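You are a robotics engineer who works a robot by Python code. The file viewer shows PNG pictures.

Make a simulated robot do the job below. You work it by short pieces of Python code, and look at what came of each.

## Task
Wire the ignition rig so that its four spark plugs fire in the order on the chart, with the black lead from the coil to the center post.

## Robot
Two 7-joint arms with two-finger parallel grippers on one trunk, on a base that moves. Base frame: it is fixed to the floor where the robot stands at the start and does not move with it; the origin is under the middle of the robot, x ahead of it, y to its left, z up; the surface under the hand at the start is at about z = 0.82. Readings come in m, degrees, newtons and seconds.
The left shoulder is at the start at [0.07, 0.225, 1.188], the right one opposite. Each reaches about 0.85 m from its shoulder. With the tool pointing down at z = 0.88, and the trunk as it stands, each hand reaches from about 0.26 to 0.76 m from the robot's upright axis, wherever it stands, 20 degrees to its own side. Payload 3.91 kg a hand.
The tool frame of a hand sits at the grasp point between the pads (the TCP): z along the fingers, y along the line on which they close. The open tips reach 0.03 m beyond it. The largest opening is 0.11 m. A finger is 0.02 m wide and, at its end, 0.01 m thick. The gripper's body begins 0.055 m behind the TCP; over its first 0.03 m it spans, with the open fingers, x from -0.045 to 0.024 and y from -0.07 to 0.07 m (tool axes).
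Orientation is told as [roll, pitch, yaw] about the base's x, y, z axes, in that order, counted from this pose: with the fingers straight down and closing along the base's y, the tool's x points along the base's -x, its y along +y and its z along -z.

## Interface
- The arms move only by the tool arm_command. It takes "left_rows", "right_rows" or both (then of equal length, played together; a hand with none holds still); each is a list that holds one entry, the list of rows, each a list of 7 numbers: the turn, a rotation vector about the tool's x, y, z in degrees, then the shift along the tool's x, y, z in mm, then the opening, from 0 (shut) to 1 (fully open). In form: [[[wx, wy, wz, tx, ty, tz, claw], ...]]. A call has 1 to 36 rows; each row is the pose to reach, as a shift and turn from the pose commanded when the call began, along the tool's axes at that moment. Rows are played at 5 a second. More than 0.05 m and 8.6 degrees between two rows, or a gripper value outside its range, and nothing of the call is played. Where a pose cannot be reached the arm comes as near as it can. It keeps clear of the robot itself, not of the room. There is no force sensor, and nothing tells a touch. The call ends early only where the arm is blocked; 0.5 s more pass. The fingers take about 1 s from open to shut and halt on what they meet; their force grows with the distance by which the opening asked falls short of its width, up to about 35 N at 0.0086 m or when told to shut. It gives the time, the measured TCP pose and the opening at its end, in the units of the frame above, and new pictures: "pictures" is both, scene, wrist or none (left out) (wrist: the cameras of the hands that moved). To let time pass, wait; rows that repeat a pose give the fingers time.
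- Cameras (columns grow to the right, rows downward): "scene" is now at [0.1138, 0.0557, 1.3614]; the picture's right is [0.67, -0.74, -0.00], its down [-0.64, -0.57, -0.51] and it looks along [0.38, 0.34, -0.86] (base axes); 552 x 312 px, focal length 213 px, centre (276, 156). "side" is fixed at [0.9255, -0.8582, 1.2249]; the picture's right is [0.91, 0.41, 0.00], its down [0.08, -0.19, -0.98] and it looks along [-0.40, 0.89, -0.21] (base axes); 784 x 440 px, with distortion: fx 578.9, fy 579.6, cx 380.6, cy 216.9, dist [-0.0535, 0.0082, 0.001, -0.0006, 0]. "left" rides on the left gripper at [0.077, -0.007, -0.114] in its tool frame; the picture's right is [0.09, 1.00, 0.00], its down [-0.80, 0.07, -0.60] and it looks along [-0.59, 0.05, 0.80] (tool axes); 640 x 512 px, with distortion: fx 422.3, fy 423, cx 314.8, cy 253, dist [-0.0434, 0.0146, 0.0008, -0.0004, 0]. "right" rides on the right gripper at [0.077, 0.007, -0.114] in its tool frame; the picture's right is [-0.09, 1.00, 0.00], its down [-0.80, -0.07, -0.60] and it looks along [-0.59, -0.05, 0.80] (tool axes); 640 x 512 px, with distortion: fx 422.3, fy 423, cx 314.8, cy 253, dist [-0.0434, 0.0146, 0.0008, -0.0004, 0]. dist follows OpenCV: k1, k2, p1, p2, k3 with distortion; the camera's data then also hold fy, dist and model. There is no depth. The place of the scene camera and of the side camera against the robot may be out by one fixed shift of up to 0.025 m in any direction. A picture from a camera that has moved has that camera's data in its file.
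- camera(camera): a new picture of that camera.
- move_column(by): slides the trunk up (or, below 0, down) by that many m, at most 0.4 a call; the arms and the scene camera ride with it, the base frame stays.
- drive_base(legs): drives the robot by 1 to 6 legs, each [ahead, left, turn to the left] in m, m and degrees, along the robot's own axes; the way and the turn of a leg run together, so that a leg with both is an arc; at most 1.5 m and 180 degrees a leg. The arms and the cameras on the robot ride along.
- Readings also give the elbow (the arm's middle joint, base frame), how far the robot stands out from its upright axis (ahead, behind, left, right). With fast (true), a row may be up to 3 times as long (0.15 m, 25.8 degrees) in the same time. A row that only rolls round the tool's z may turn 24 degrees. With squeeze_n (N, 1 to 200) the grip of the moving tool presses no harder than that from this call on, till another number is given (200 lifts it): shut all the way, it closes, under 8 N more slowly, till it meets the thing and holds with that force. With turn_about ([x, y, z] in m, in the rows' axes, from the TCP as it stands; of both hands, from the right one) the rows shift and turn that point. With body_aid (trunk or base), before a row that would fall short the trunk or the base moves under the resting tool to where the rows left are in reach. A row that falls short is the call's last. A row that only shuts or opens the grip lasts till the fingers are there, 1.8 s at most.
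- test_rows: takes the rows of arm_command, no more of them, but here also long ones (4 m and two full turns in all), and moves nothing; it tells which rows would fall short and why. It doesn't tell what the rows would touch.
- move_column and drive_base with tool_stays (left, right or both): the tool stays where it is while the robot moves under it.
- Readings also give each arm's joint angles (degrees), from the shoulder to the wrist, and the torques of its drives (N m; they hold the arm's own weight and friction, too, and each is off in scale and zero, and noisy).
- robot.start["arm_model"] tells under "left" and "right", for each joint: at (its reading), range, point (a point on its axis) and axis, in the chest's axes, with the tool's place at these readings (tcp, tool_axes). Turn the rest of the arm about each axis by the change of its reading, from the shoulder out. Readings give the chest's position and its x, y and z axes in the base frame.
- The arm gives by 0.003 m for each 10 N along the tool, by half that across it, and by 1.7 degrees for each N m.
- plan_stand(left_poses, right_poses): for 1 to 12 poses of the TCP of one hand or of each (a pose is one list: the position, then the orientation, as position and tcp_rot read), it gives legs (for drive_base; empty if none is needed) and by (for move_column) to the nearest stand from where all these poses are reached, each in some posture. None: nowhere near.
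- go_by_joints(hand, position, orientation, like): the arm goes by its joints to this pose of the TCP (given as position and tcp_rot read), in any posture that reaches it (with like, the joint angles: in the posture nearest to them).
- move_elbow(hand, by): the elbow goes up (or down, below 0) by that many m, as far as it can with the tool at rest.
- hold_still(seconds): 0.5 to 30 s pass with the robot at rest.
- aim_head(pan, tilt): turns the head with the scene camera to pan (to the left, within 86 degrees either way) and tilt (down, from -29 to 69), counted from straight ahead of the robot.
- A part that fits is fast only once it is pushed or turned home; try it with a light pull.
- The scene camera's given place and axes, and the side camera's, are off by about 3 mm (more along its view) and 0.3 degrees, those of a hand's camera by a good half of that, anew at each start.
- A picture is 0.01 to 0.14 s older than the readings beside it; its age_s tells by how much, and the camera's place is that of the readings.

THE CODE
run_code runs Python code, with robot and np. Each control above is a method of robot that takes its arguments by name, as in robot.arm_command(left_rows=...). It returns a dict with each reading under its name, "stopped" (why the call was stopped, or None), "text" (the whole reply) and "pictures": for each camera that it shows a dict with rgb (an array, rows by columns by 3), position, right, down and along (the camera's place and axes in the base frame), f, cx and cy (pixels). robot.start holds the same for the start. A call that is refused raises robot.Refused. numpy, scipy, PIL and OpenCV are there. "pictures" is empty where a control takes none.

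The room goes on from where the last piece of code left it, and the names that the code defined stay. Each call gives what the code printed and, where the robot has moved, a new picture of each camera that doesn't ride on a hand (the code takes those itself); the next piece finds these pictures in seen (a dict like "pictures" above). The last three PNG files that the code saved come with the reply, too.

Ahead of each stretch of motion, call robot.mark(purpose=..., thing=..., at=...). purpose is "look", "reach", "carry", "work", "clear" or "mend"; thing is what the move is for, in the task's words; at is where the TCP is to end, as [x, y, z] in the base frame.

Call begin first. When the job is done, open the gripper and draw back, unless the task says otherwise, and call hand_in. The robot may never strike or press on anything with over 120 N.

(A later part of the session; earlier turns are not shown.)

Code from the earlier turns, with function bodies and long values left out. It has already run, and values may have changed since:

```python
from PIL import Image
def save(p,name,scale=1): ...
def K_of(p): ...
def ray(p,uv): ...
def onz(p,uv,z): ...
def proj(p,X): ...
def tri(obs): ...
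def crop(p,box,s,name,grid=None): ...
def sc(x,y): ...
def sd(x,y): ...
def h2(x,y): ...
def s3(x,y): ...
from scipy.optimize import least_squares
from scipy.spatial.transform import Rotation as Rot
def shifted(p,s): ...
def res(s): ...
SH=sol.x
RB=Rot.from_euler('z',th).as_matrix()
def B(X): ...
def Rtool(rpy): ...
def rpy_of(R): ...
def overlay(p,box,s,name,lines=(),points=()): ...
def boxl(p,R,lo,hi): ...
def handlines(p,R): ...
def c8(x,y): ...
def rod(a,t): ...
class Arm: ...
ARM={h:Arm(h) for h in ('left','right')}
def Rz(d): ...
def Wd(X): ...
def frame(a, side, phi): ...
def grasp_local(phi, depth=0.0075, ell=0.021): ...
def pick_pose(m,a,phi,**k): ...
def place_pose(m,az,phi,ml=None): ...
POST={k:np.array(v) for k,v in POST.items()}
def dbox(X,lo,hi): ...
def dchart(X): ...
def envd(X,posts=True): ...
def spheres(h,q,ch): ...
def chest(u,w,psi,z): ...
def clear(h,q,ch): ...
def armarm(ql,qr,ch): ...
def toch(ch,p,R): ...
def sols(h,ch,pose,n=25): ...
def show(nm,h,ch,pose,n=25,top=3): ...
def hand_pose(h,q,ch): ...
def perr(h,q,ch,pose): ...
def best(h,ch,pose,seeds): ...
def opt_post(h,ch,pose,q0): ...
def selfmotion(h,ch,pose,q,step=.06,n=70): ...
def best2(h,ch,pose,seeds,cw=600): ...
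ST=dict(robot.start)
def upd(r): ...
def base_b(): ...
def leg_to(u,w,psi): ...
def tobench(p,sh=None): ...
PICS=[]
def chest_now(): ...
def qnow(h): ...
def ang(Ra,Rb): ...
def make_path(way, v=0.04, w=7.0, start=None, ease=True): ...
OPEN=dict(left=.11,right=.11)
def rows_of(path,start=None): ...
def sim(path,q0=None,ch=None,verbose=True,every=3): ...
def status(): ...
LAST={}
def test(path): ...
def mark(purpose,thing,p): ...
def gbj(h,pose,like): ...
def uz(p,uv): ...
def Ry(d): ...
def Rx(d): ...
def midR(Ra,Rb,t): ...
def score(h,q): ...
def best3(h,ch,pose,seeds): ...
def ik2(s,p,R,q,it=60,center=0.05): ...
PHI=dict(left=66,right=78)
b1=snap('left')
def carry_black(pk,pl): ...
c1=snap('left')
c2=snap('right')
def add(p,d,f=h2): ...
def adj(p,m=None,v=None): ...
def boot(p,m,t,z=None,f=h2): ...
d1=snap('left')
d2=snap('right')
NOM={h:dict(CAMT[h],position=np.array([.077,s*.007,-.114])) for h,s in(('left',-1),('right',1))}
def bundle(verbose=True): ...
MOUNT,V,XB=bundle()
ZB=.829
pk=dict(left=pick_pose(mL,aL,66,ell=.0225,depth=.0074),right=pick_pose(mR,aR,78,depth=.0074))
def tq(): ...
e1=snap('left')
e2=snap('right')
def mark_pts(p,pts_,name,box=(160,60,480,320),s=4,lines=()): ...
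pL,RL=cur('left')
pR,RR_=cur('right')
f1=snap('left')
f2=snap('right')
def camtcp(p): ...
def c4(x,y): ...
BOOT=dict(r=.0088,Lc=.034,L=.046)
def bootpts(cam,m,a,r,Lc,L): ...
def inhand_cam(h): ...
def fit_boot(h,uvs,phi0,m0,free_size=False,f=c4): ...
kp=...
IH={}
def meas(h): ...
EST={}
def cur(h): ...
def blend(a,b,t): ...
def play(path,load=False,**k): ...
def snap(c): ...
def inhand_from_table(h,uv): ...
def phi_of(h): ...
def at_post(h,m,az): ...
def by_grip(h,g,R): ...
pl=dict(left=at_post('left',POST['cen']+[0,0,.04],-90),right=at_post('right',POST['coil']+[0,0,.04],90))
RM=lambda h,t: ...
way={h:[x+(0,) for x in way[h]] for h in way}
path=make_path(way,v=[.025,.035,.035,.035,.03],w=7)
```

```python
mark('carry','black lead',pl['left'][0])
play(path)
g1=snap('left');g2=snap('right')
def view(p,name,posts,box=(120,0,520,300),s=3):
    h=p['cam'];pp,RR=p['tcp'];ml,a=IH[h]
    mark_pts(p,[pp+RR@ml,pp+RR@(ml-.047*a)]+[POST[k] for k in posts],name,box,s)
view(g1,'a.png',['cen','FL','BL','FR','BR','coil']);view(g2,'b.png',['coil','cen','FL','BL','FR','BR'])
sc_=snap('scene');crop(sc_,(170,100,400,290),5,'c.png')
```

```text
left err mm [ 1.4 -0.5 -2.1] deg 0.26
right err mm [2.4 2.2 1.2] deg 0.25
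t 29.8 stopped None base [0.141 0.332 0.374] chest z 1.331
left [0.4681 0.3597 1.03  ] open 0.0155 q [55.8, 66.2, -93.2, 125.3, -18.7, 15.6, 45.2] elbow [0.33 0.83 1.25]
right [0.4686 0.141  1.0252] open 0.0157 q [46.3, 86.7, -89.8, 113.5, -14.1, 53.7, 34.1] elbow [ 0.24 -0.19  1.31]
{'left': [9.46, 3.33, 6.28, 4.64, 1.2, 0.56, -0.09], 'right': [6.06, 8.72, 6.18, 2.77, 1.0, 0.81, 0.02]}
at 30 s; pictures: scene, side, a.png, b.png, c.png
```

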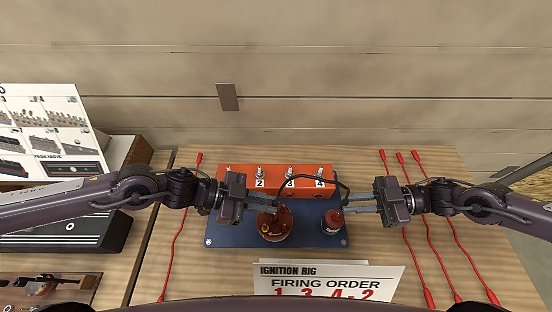

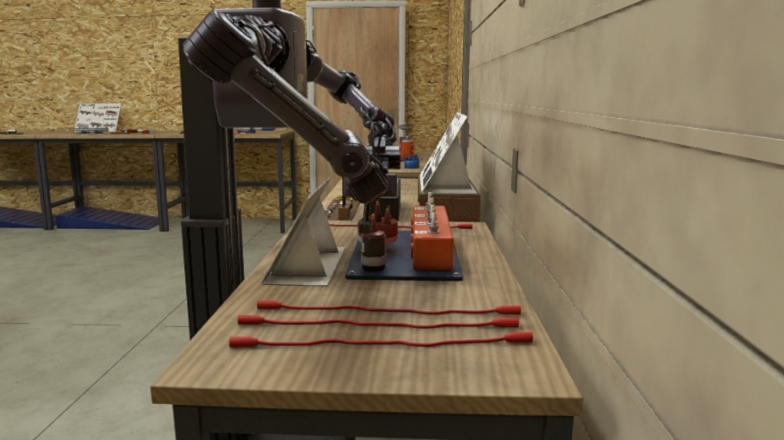

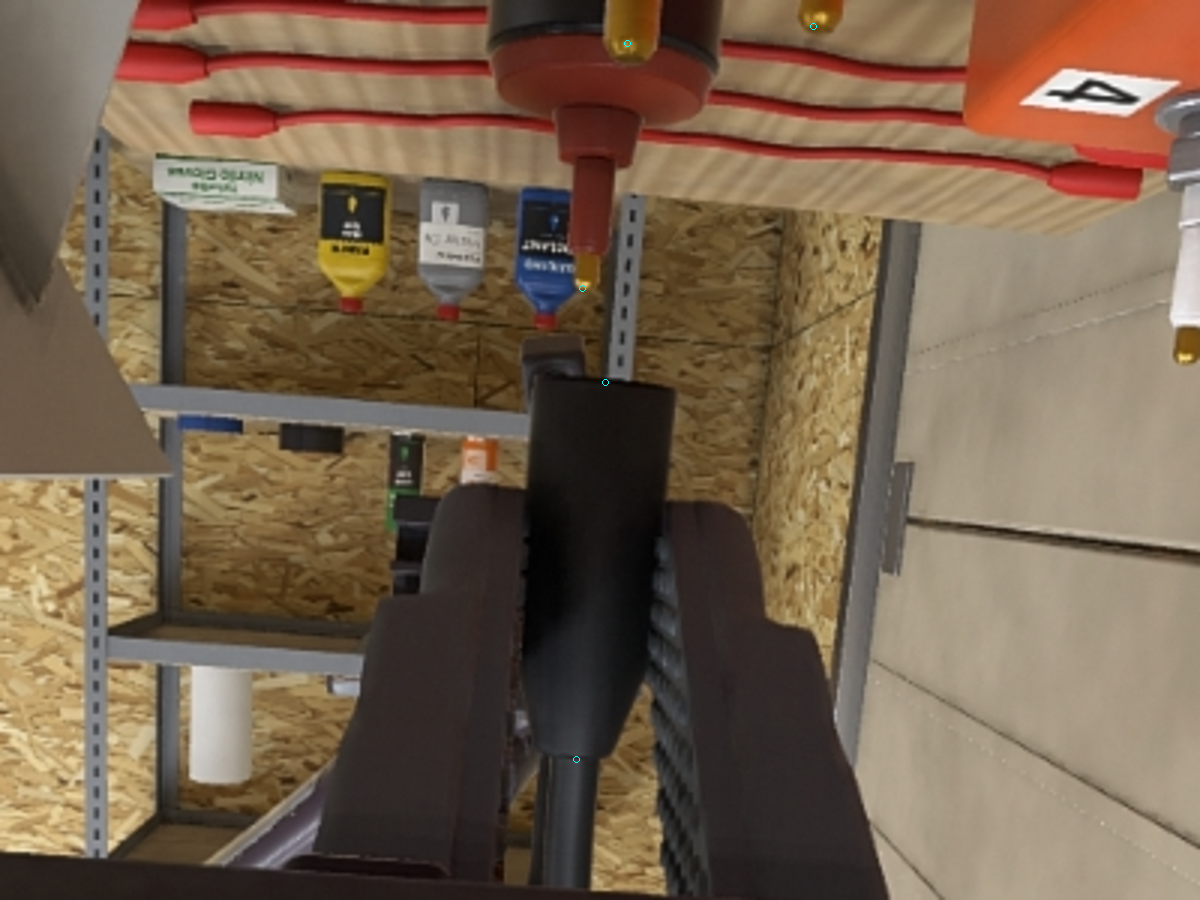

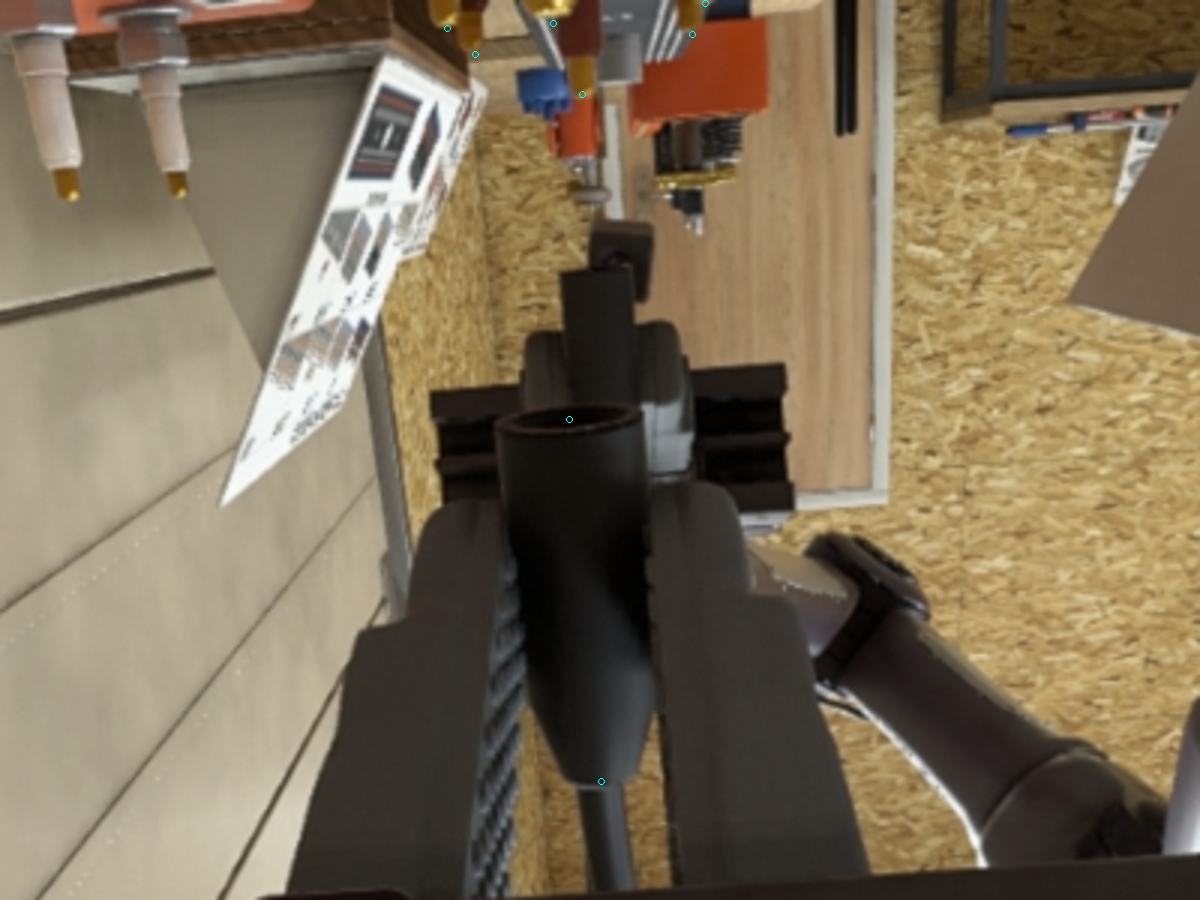

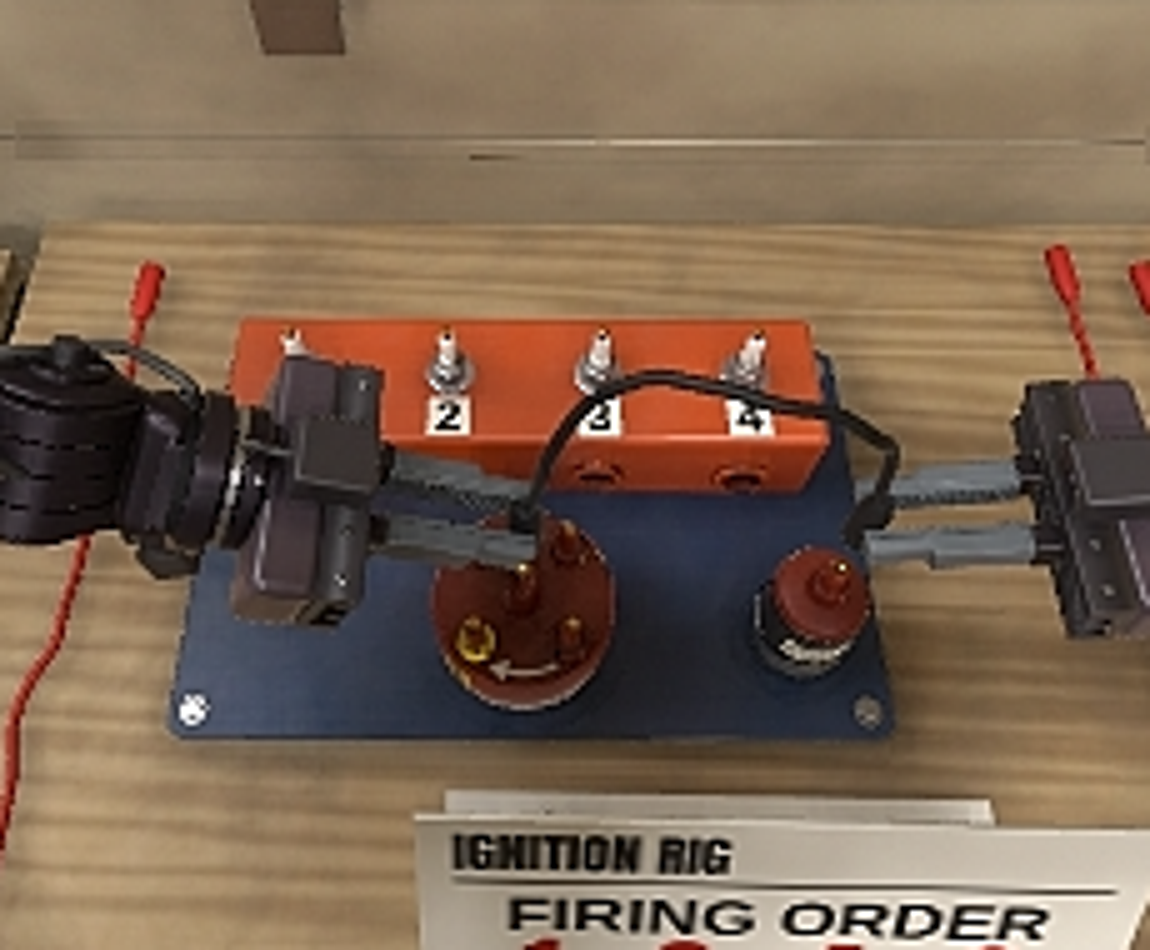

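```python
def v3(x,y): return (120+x/3-.5,y/3-.5)
add(g1,dict(cen=(629,39),BR=(820,15),coil=(586,279),p4=(1187,351)),v3)
add(g2,dict(cen=(581,85),BR=(445,15),BL=(471,42),FL=(689,22),p2=(68,190),p1=(178,189)),v3)
add(b1,dict(p2=(917,333)))
MOUNT,V,XB=bundle()
for k in POST: POST[k]=XB[k].copy()   # centre of the brass dome
pl=dict(left=at_post('left',POST['cen']+[0,0,.009],-90),right=at_post('right',POST['coil']+[0,0,.009],90))
path=make_path({h:[pl[h]+(0,)] for h in pl},v=.013);play(path)
h1=snap('left');h2_=snap('right')
def view(p,name,posts,box=(160,0,480,280),s=4):
    h=p['cam'];pp,RR=p['tcp'];ml,a=IH[h]
    mark_pts(p,[pp+RR@ml,pp+RR@(ml-.047*a)]+[POST[k] for k in posts],name,box,s)
def v4(x,y): return (160+x/4-.5,y/4-.5)
view(h1,'a.png',['cen','FL','BL','FR','BR','coil']);view(h2_,'b.png',['coil','cen','FL','BL','FR','BR'])
```

```text
rms 0.42 [ 0.0003 -0.0002 -0.0006  0.0012] {'left': [-1.5, 0.1, 0.5, 0.05, -0.08, 0.09], 'right': [-2.2, -0.5, 1.4, -0.08, 0.03, -0.15]}
p1 [0.6075 0.4773 0.9657] 3
p3 [0.6086 0.289  0.9649] 4
p4 [0.6079 0.1941 0.9649] 4
coil [0.4681 0.1652 0.9576] 3
cen [0.4677 0.3355 0.9557] 4
BR [0.494  0.309  0.9421] 4
BL [0.4938 0.3616 0.9423] 3
FR [0.4414 0.309  0.9423] 2
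boltFR [0.4209 0.1244 0.8307] 2
kRm [0.7284 0.1597 0.8278] 4
kRt [0.7273 0.2056 0.8289] 3
kLm [0.7184 0.5684 0.8319] 3
kLt [0.7195 0.523  0.8286] 3
p2 [0.608  0.383  0.9653] 2
FL [0.4413 0.3618 0.9423] 2
boltBR [0.6575 0.1243 0.832 ] 2
boltBL [0.656  0.5365 0.8333] 2
left err mm [-1.4  1.4 -0.8] deg 0.22
right err mm [ 0.2  0.2 -0.2] deg 0.25
t 30.9 stopped None base [0.141 0.332 0.374] chest z 1.331
left [0.4672 0.3605 0.9989] open 0.0155 q [52.8, 64.4, -94.7, 121.5, -16.9, 16.4, 41.3] elbow [0.33 0.82 1.24]
right [0.4684 0.1405 0.9916] open 0.0157 q [43.7, 82.5, -91.3, 108.4, -12.8, 54.2, 31.0] elbow [ 0.25 -0.19  1.29]
{'left': [8.73, 3.82, 5.92, 4.67, 1.17, 0.66, -0.16], 'right': [6.23, 9.72, 5.83, 3.25, 0.79, 0.78, -0.01]}
at 31 s; pictures: scene, side, a.png, b.png
```

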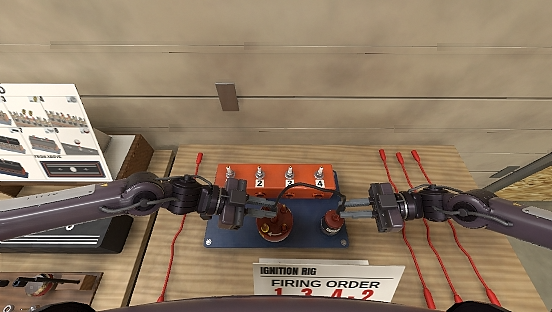

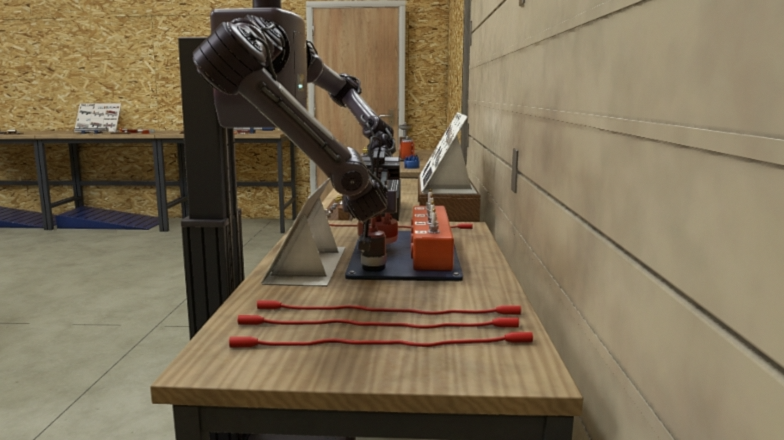

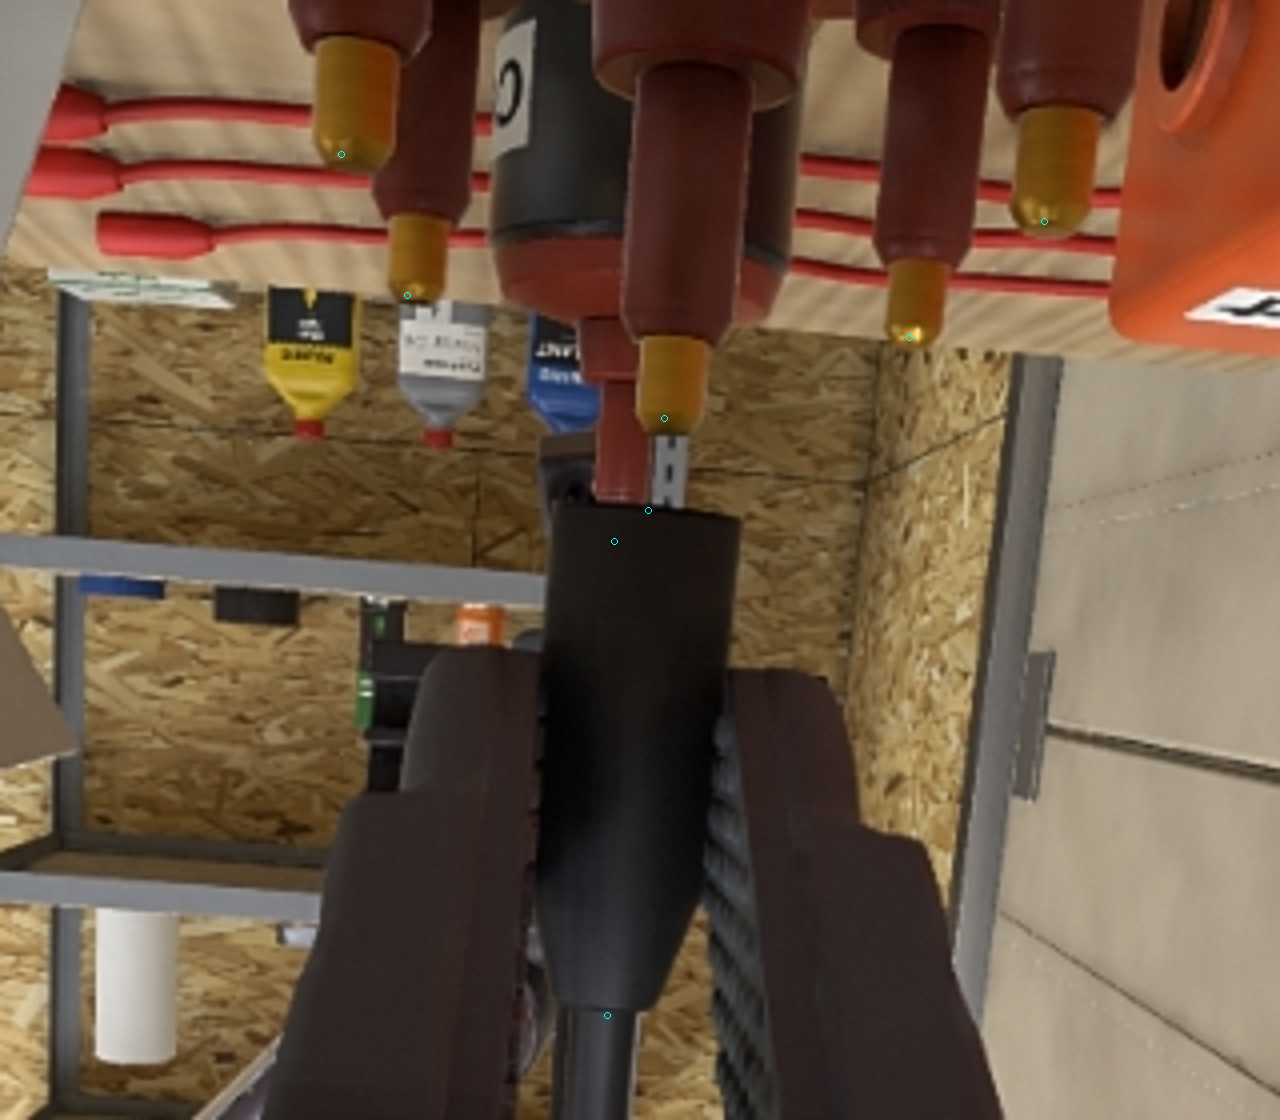

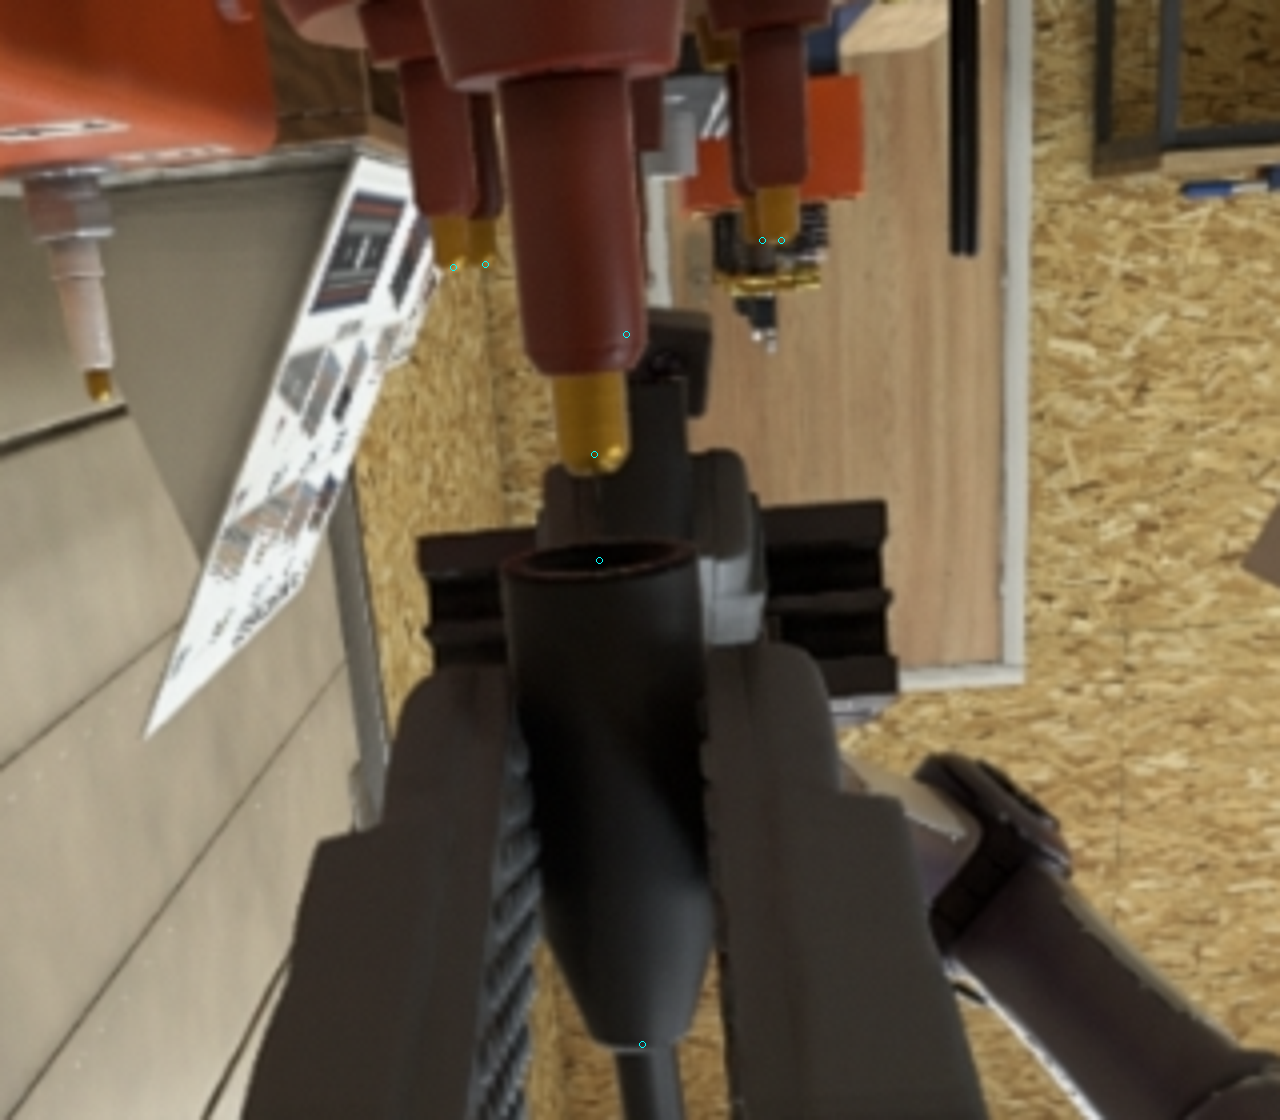

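```python
add(h1,dict(cen=(670,409),FL=(354,140),FR=(414,282),BR=(915,325),BL=(1051,205)),v4)
add(h2_,dict(coil=(594,448),BR=(452,252),FR=(778,226),p1=(99,391)),v4)
MOUNT,V,XB=bundle()
for k in POST: POST[k]=XB[k].copy()
IH['left']=(IH['left'][0],IH['left'][1])
def true_tcp(p):
    v=V[p['id']];pp,RR=p['tcp'];Rm=Rot.from_rotvec(v[3:]).as_matrix();c=p['position']+RR@MOUNT[p['cam']][:3]
    return c+v[:3]+Rm@(pp-c),Rm@RR
def mouth_now(p,uv):
    # mouth centre in tool axes: on its pixel ray, at the depth it was gripped at
    h=p['cam'];o,v=ray(inhand_cam(h),uv);return o+v*((IH[h][0]-o)@v)
COR={}
for p,k,uv in((h1,'cen',(647,510)),(h2_,'coil',(600,560))):
    h=p['cam'];pp,RR=true_tcp(p);ml=mouth_now(p,v4(*uv));m=pp+RR@ml;COR[h]=POST[k]-m
    print(h,'post-mouth mm',(COR[h]*1000).round(1),'axis',RR@IH[h][1],'ml shift',((ml-IH[h][0])*1000).round(1))
```

```text
rms 0.43 [ 0.0003 -0.0001 -0.0006  0.0012] {'left': [-1.3, 0.1, 0.5, 0.06, -0.12, 0.09], 'right': [-2.1, -0.6, 1.5, -0.1, -0.01, -0.16]}
p1 [0.6078 0.4773 0.9652] 4
p3 [0.6087 0.2889 0.9648] 4
p4 [0.608  0.194  0.9646] 4
coil [0.4681 0.165  0.9577] 4
cen [0.4678 0.3353 0.9552] 5
BR [0.4941 0.3088 0.9414] 6
BL [0.4939 0.3615 0.9416] 4
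FR [0.4416 0.3087 0.9414] 4
boltFR [0.4209 0.1242 0.8309] 2
kRm [0.7284 0.1596 0.8279] 4
kRt [0.7272 0.2055 0.8292] 3
kLm [0.7184 0.5683 0.8317] 3
kLt [0.7195 0.5229 0.8284] 3
p2 [0.6081 0.383  0.9648] 2
FL [0.4417 0.3615 0.9416] 3
boltBR [0.6575 0.1243 0.832 ] 2
boltBL [0.656  0.5364 0.8332] 2
left post-mouth mm [ 1.4 -1.4 -9.2] axis [ 0.0014 -0.0008 -1.    ] ml shift [ 0.1 -0.1  0. ]
right post-mouth mm [-0.3 -0.1 -9.5] axis [ 0.0034  0.0015 -1.    ] ml shift [ 0.1 -0.   0. ]
at 31 s; pictures: none, as the robot has not moved
```

```python
TQ0={}
def tare():
    for h in ARM: TQ0[h]=np.array(ST[h+'_joint torques'])
def force(h):
    ch=chest_now();p,R,Pp,A=ARM[h].fk(qnow(h));J=np.cross(A,p-Pp);w=1/np.array([.5,.5,.35,.25,.1,.1,.1])
    F=np.linalg.lstsq(J*w[:,None],(np.array(ST[h+'_joint torques'])-TQ0[h])*w,rcond=None)[0];print(h,'force by hand N',(ch[1]@F).round(1));return ch[1]@F
def rel(steps,**k):
    # steps: {hand:[(shift in bench axes, opening)]}
    return play({h:[(cur(h)[0]+np.array(d),cur(h)[1],o) for d,o in x] for h,x in steps.items()},**k)
tare()
mark('work','black lead boots onto center post and coil',cur('left')[0]-[0,0,.04])
rel({h:[([COR[h][0],COR[h][1],-d],0) for d in(.003,.009,.015,.021,.027,.032,.035)] for h in COR},load=True)
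for h in ARM: force(h)
i1=snap('left');i2=snap('right')
view(i1,'a.png',['cen','FL','BL','FR','BR'],(160,20,480,300));view(i2,'b.png',['coil'],(160,20,480,300))
```

```text
left err mm [0.1 1.9 5.5] deg 0.88
right err mm [-0.6 -2.1  4.3] deg 1.24
t 32.6 stopped None base [0.141 0.332 0.374] chest z 1.333
left [0.4686 0.3591 0.9639] open 0.0155 q [49.6, 61.2, -95.8, 116.1, -14.4, 18.0, 37.8] elbow [0.33 0.81 1.22]
right [0.4681 0.1404 0.9566] open 0.0157 q [40.8, 77.8, -92.3, 102.3, -10.5, 55.9, 28.4] elbow [ 0.27 -0.18  1.27]
{'left': [5.53, 3.34, 2.38, 2.22, -0.8, -0.89, -0.08], 'right': [1.94, 7.86, 0.83, 0.86, -1.32, -1.3, 0.09]}
left force by hand N [ -0.9  -4.7 -13.5]
right force by hand N [ -3.7   2.8 -15.8]
at 33 s; pictures: scene, side, a.png, b.png
```

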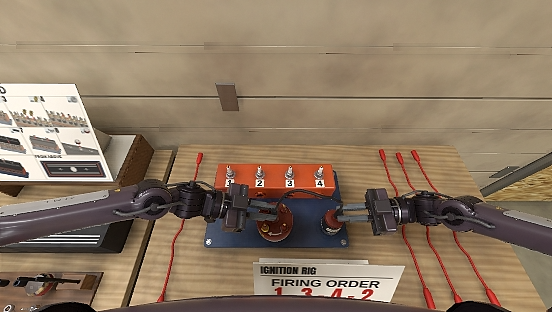

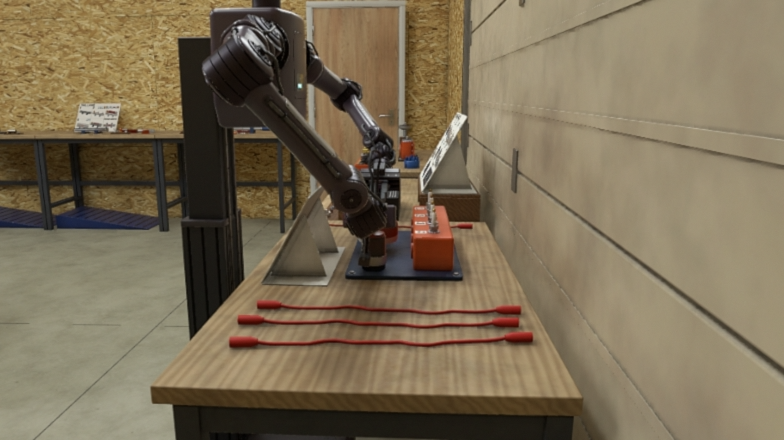

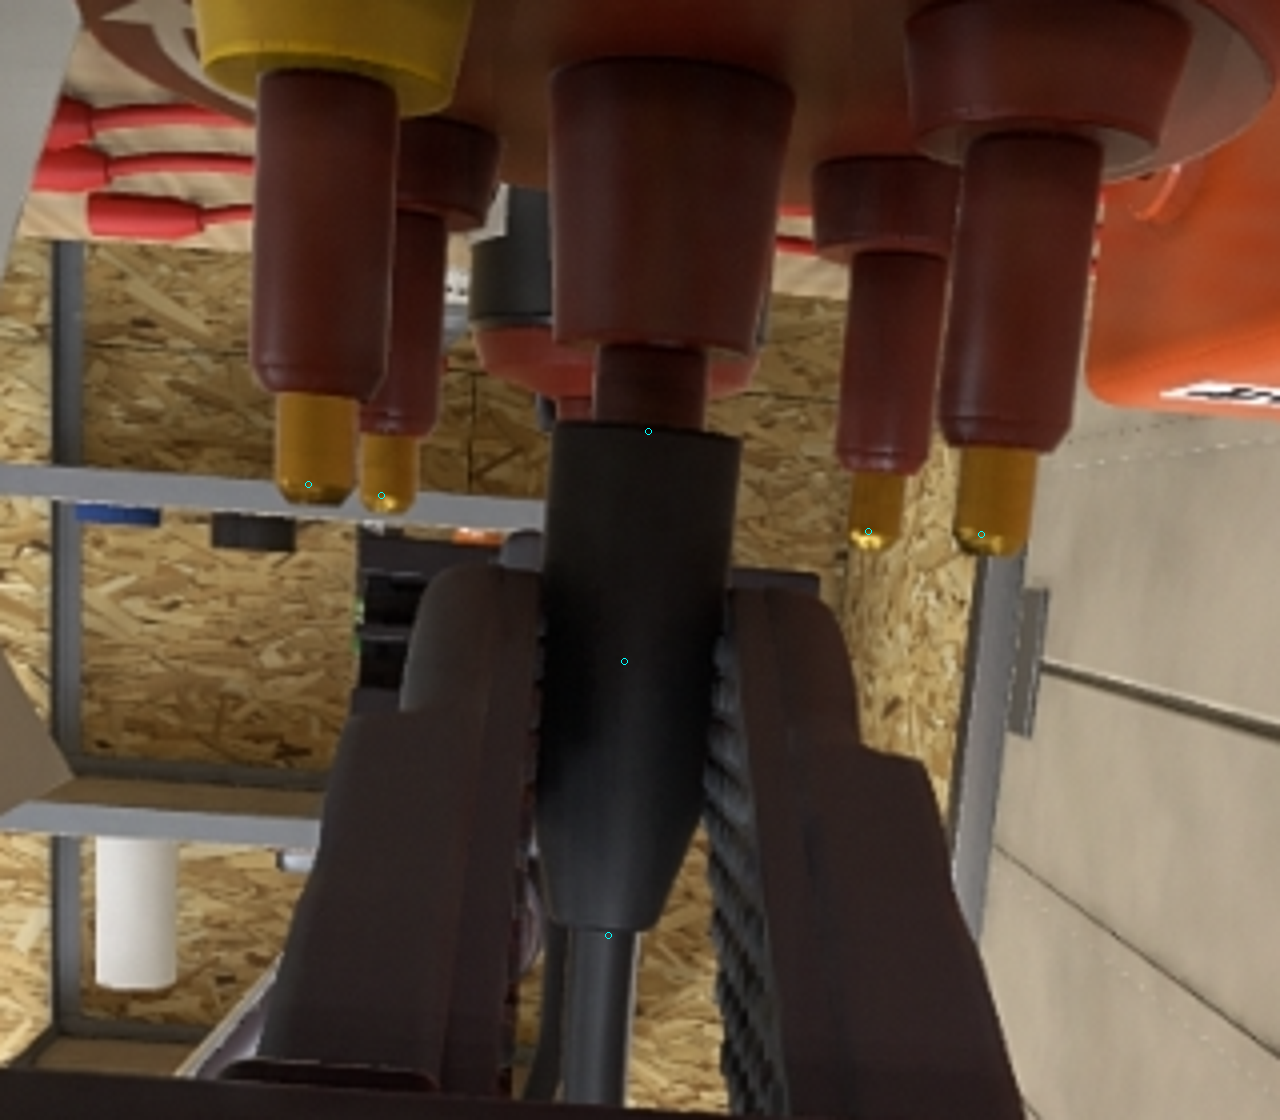

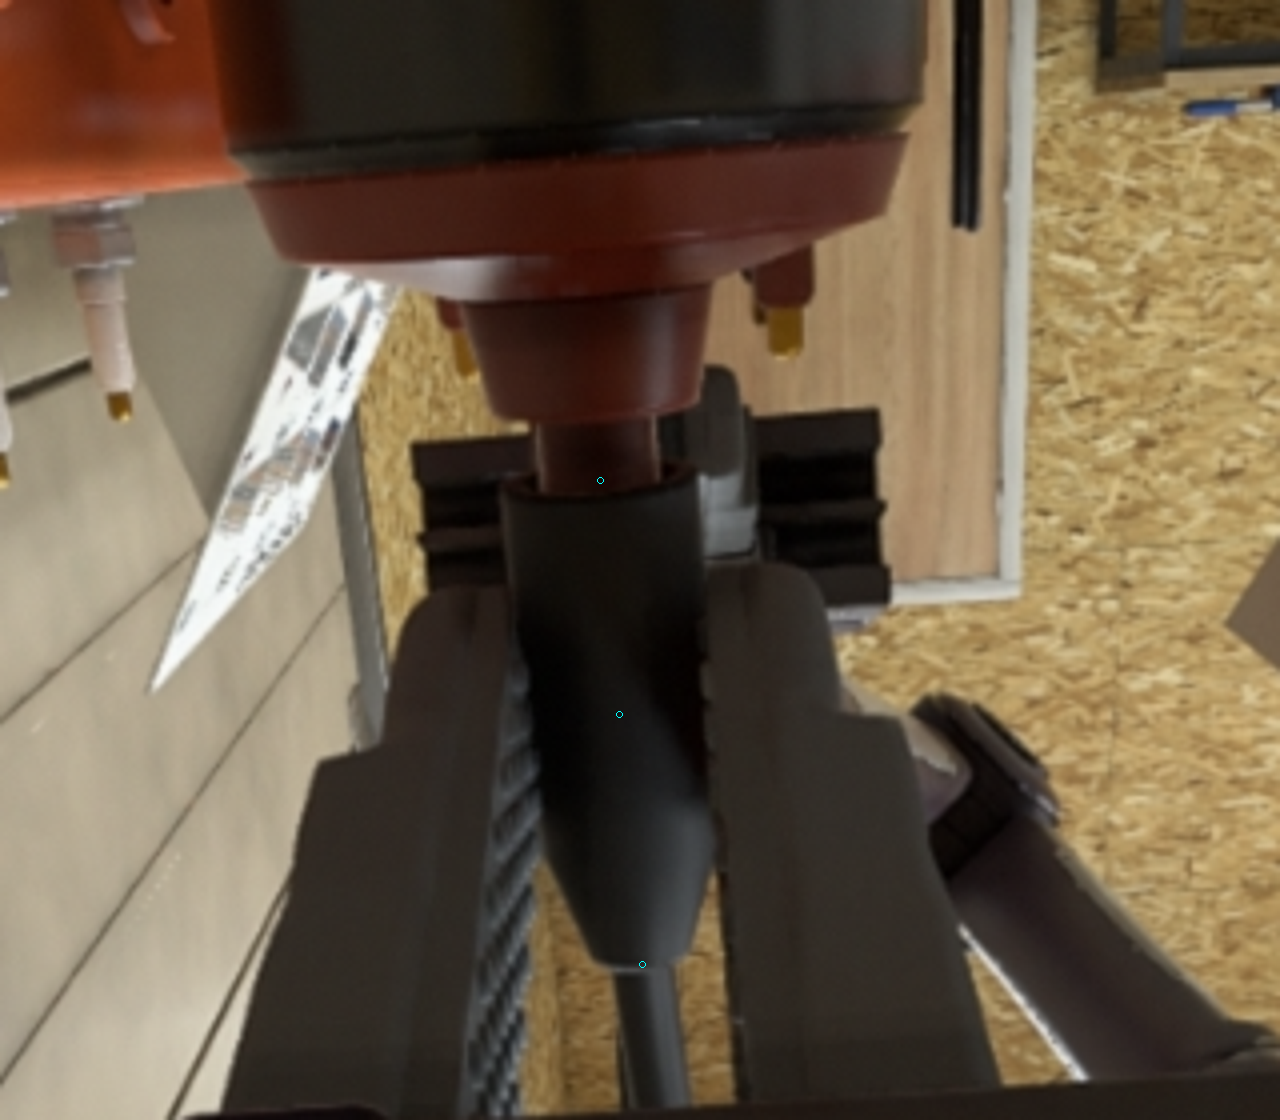

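```python
rel({h:[([0,s*.001,-d],0) for d in(.003,.006,.006)] for h,s in(('left',1),('right',-1))},load=True)
for h in ARM: force(h)
j1=snap('left');j2=snap('right')
view(j1,'a.png',['cen','FL','BL','FR','BR'],(160,20,480,300));view(j2,'b.png',['coil'],(160,20,480,300))
```

```text
left err mm [-2.   0.1  5.2] deg 1.08
right err mm [ 0.1 -0.3  4.4] deg 1.2
t 33.4 stopped None base [0.141 0.332 0.374] chest z 1.332
left [0.4686 0.3601 0.9579] open 0.0154 q [50.5, 60.7, -97.6, 115.2, -13.1, 18.8, 37.6] elbow [0.33 0.81 1.23]
right [0.4681 0.1394 0.9506] open 0.0157 q [45.2, 76.7, -98.3, 101.0, -7.9, 56.6, 29.7] elbow [ 0.27 -0.18  1.27]
{'left': [6.02, 5.1, 1.53, 1.03, -1.21, -1.16, -0.13], 'right': [2.28, 8.61, 1.1, -0.98, -0.91, -1.82, 0.01]}
left force by hand N [ -1.3  -0.3 -13.9]
right force by hand N [ -0.7   0.7 -17.3]
at 33 s; pictures: scene, side, a.png, b.png
```

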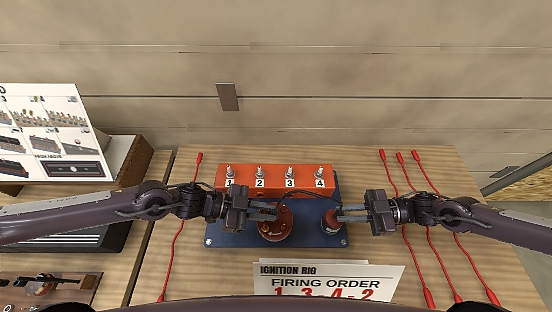

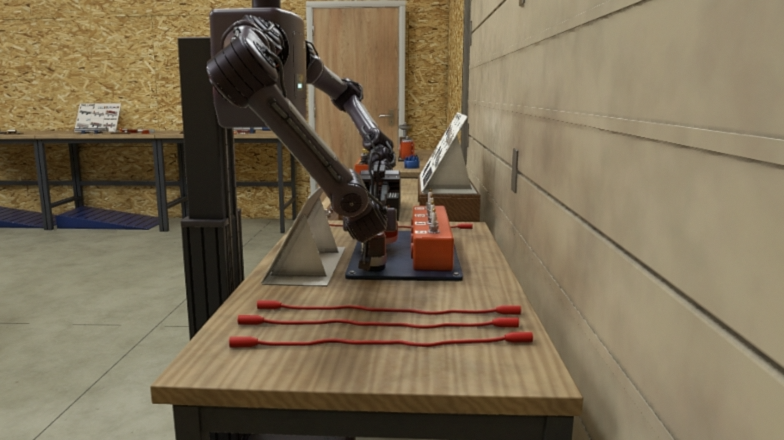

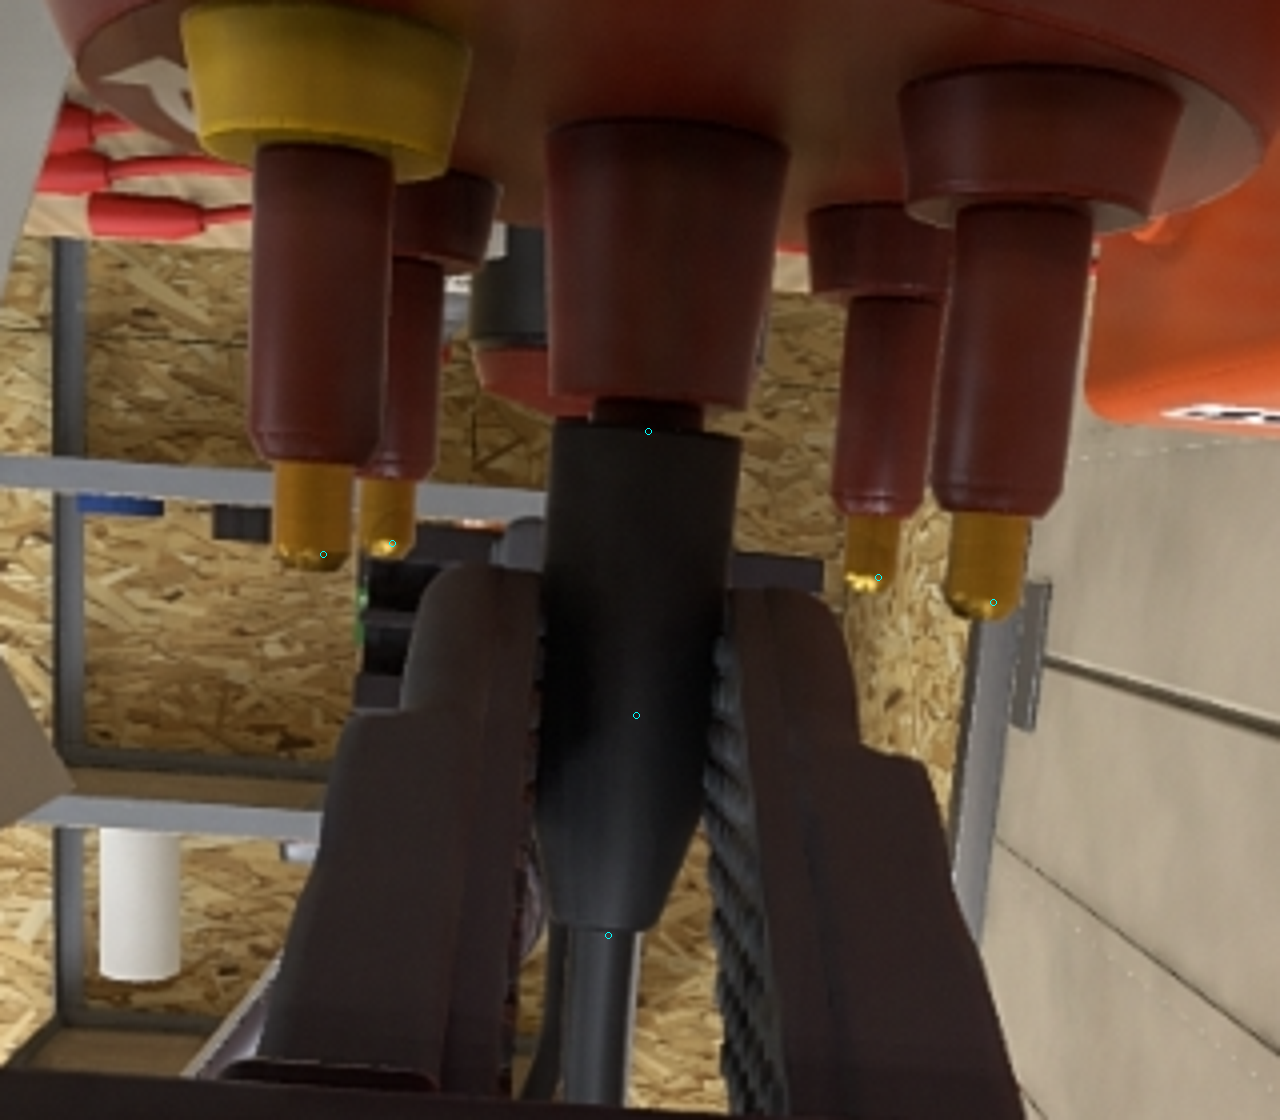

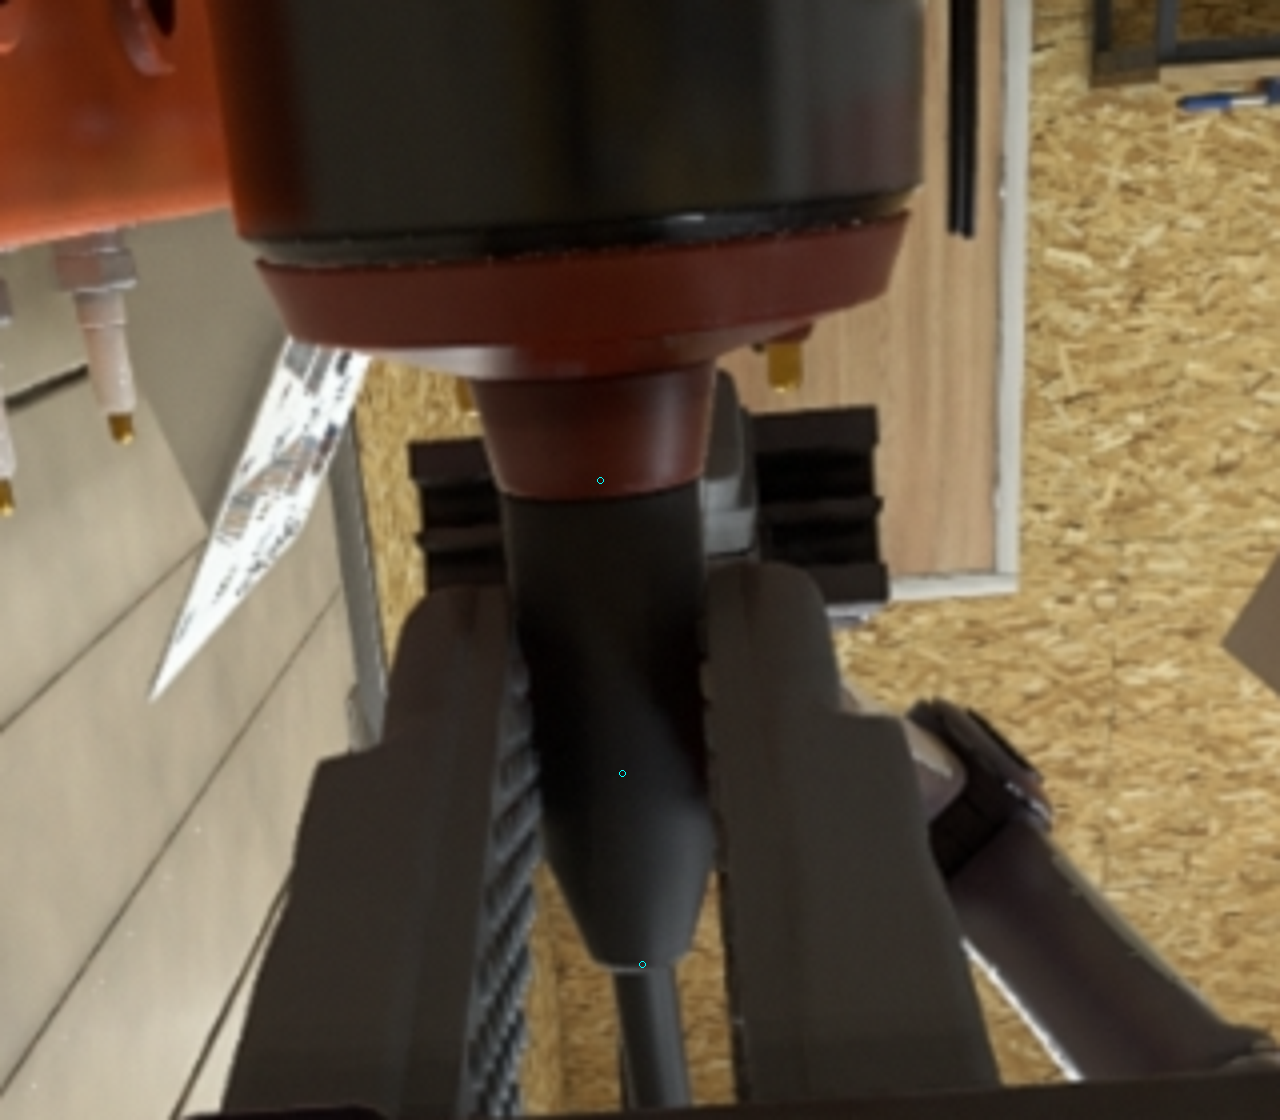

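```python
rel(dict(left=[([0,0,-.0025],0),([0,0,-.0042],0),([0,0,-.0042],0)],right=[([0,0,-.001],0),([0,0,-.0015],0),([0,0,-.0015],0)]),load=True)
for h in ARM: force(h)
k1=snap('left');k2=snap('right')
def pair(a,b,name,box=(250,70,390,200),s=5):
    ims=[Image.fromarray(p['rgb']).crop(box).resize(((box[2]-box[0])*s,(box[3]-box[1])*s),Image.BICUBIC).point(lambda v:int(255*(v/255)**.7)) for p in(a,b)]
    im=Image.new('RGB',(ims[0].width*2,ims[0].height));im.paste(ims[0],(0,0));im.paste(ims[1],(ims[0].width,0));im.save(name)
pair(k1,k2,'a.png')
```

```text
left err mm [-2.   1.6  9.1] deg 1.27
right err mm [-0.  -0.2  5.8] deg 1.45
t 34.0 stopped None base [0.141 0.332 0.374] chest z 1.333
left [0.4686 0.3601 0.9537] open 0.0155 q [50.2, 60.3, -97.6, 114.4, -13.0, 19.4, 37.4] elbow [0.34 0.81 1.22]
right [0.4681 0.1394 0.9491] open 0.0157 q [45.1, 76.6, -98.2, 100.9, -7.7, 56.7, 29.7] elbow [ 0.28 -0.18  1.27]
{'left': [4.71, 5.68, 1.07, -1.36, -1.57, -2.08, -0.18], 'right': [1.43, 8.03, -0.17, -0.46, -1.51, -1.96, 0.02]}
left force by hand N [  0.7  -0.9 -19.3]
right force by hand N [ -2.9   2.3 -19.6]
at 34 s; pictures: scene, side, a.png
```

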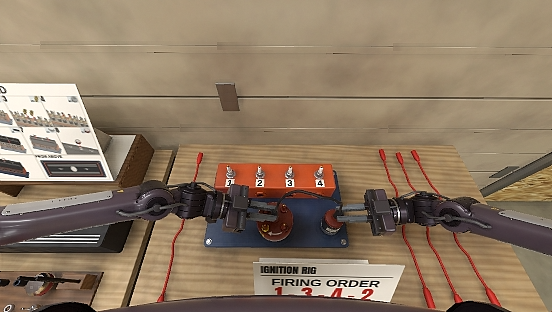

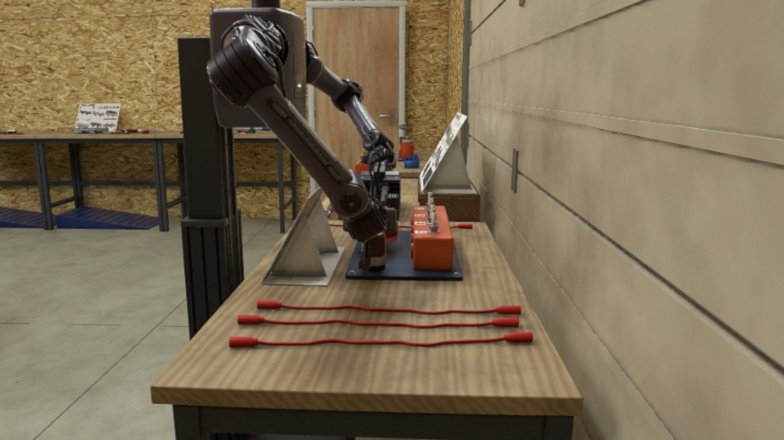

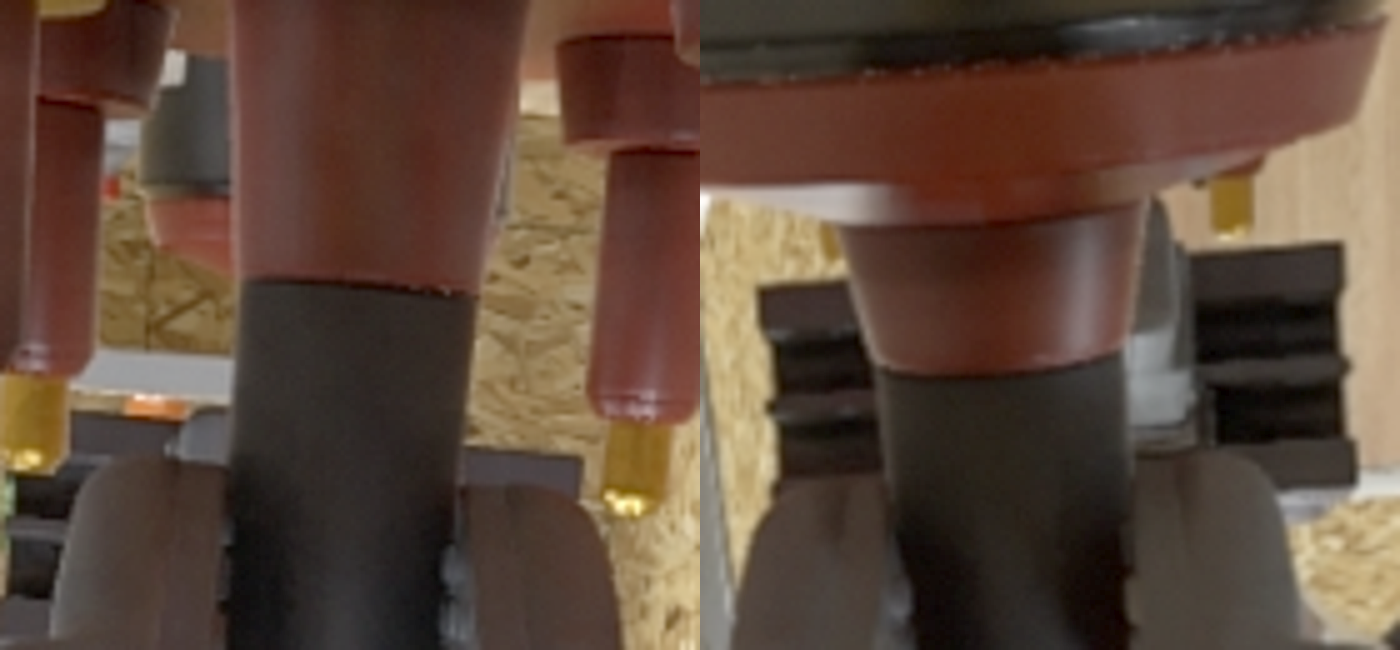

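```python
rel(dict(left=[([0,0,.005],0),([0,0,.009],0)],right=[([0,0,.004],0),([0,0,.0077],0)]),load=True)
for h in ARM: force(h)
k1=snap('left');k2=snap('right');pair(k1,k2,'a.png')
```

```text
left err mm [-0.8 -1.1 -0.8] deg 0.32
right err mm [-0.  -0.  -1.4] deg 0.45
t 34.7 stopped None base [0.141 0.332 0.374] chest z 1.331
left [0.4686 0.3601 0.9627] open 0.0154 q [50.7, 60.8, -97.4, 115.7, -14.1, 17.9, 38.2] elbow [0.33 0.81 1.23]
right [0.4681 0.1394 0.9568] open 0.0157 q [45.3, 77.7, -98.2, 102.4, -8.3, 55.3, 29.6] elbow [ 0.27 -0.18  1.27]
{'left': [10.86, 5.67, 6.84, 4.57, 1.36, 0.4, -0.1], 'right': [5.66, 10.19, 3.75, 3.41, -0.04, 1.25, 0.01]}
left force by hand N [1.  3.5 2.1]
right force by hand N [-4.9 -2.2  0.4]
at 35 s; pictures: scene, side, a.png
```

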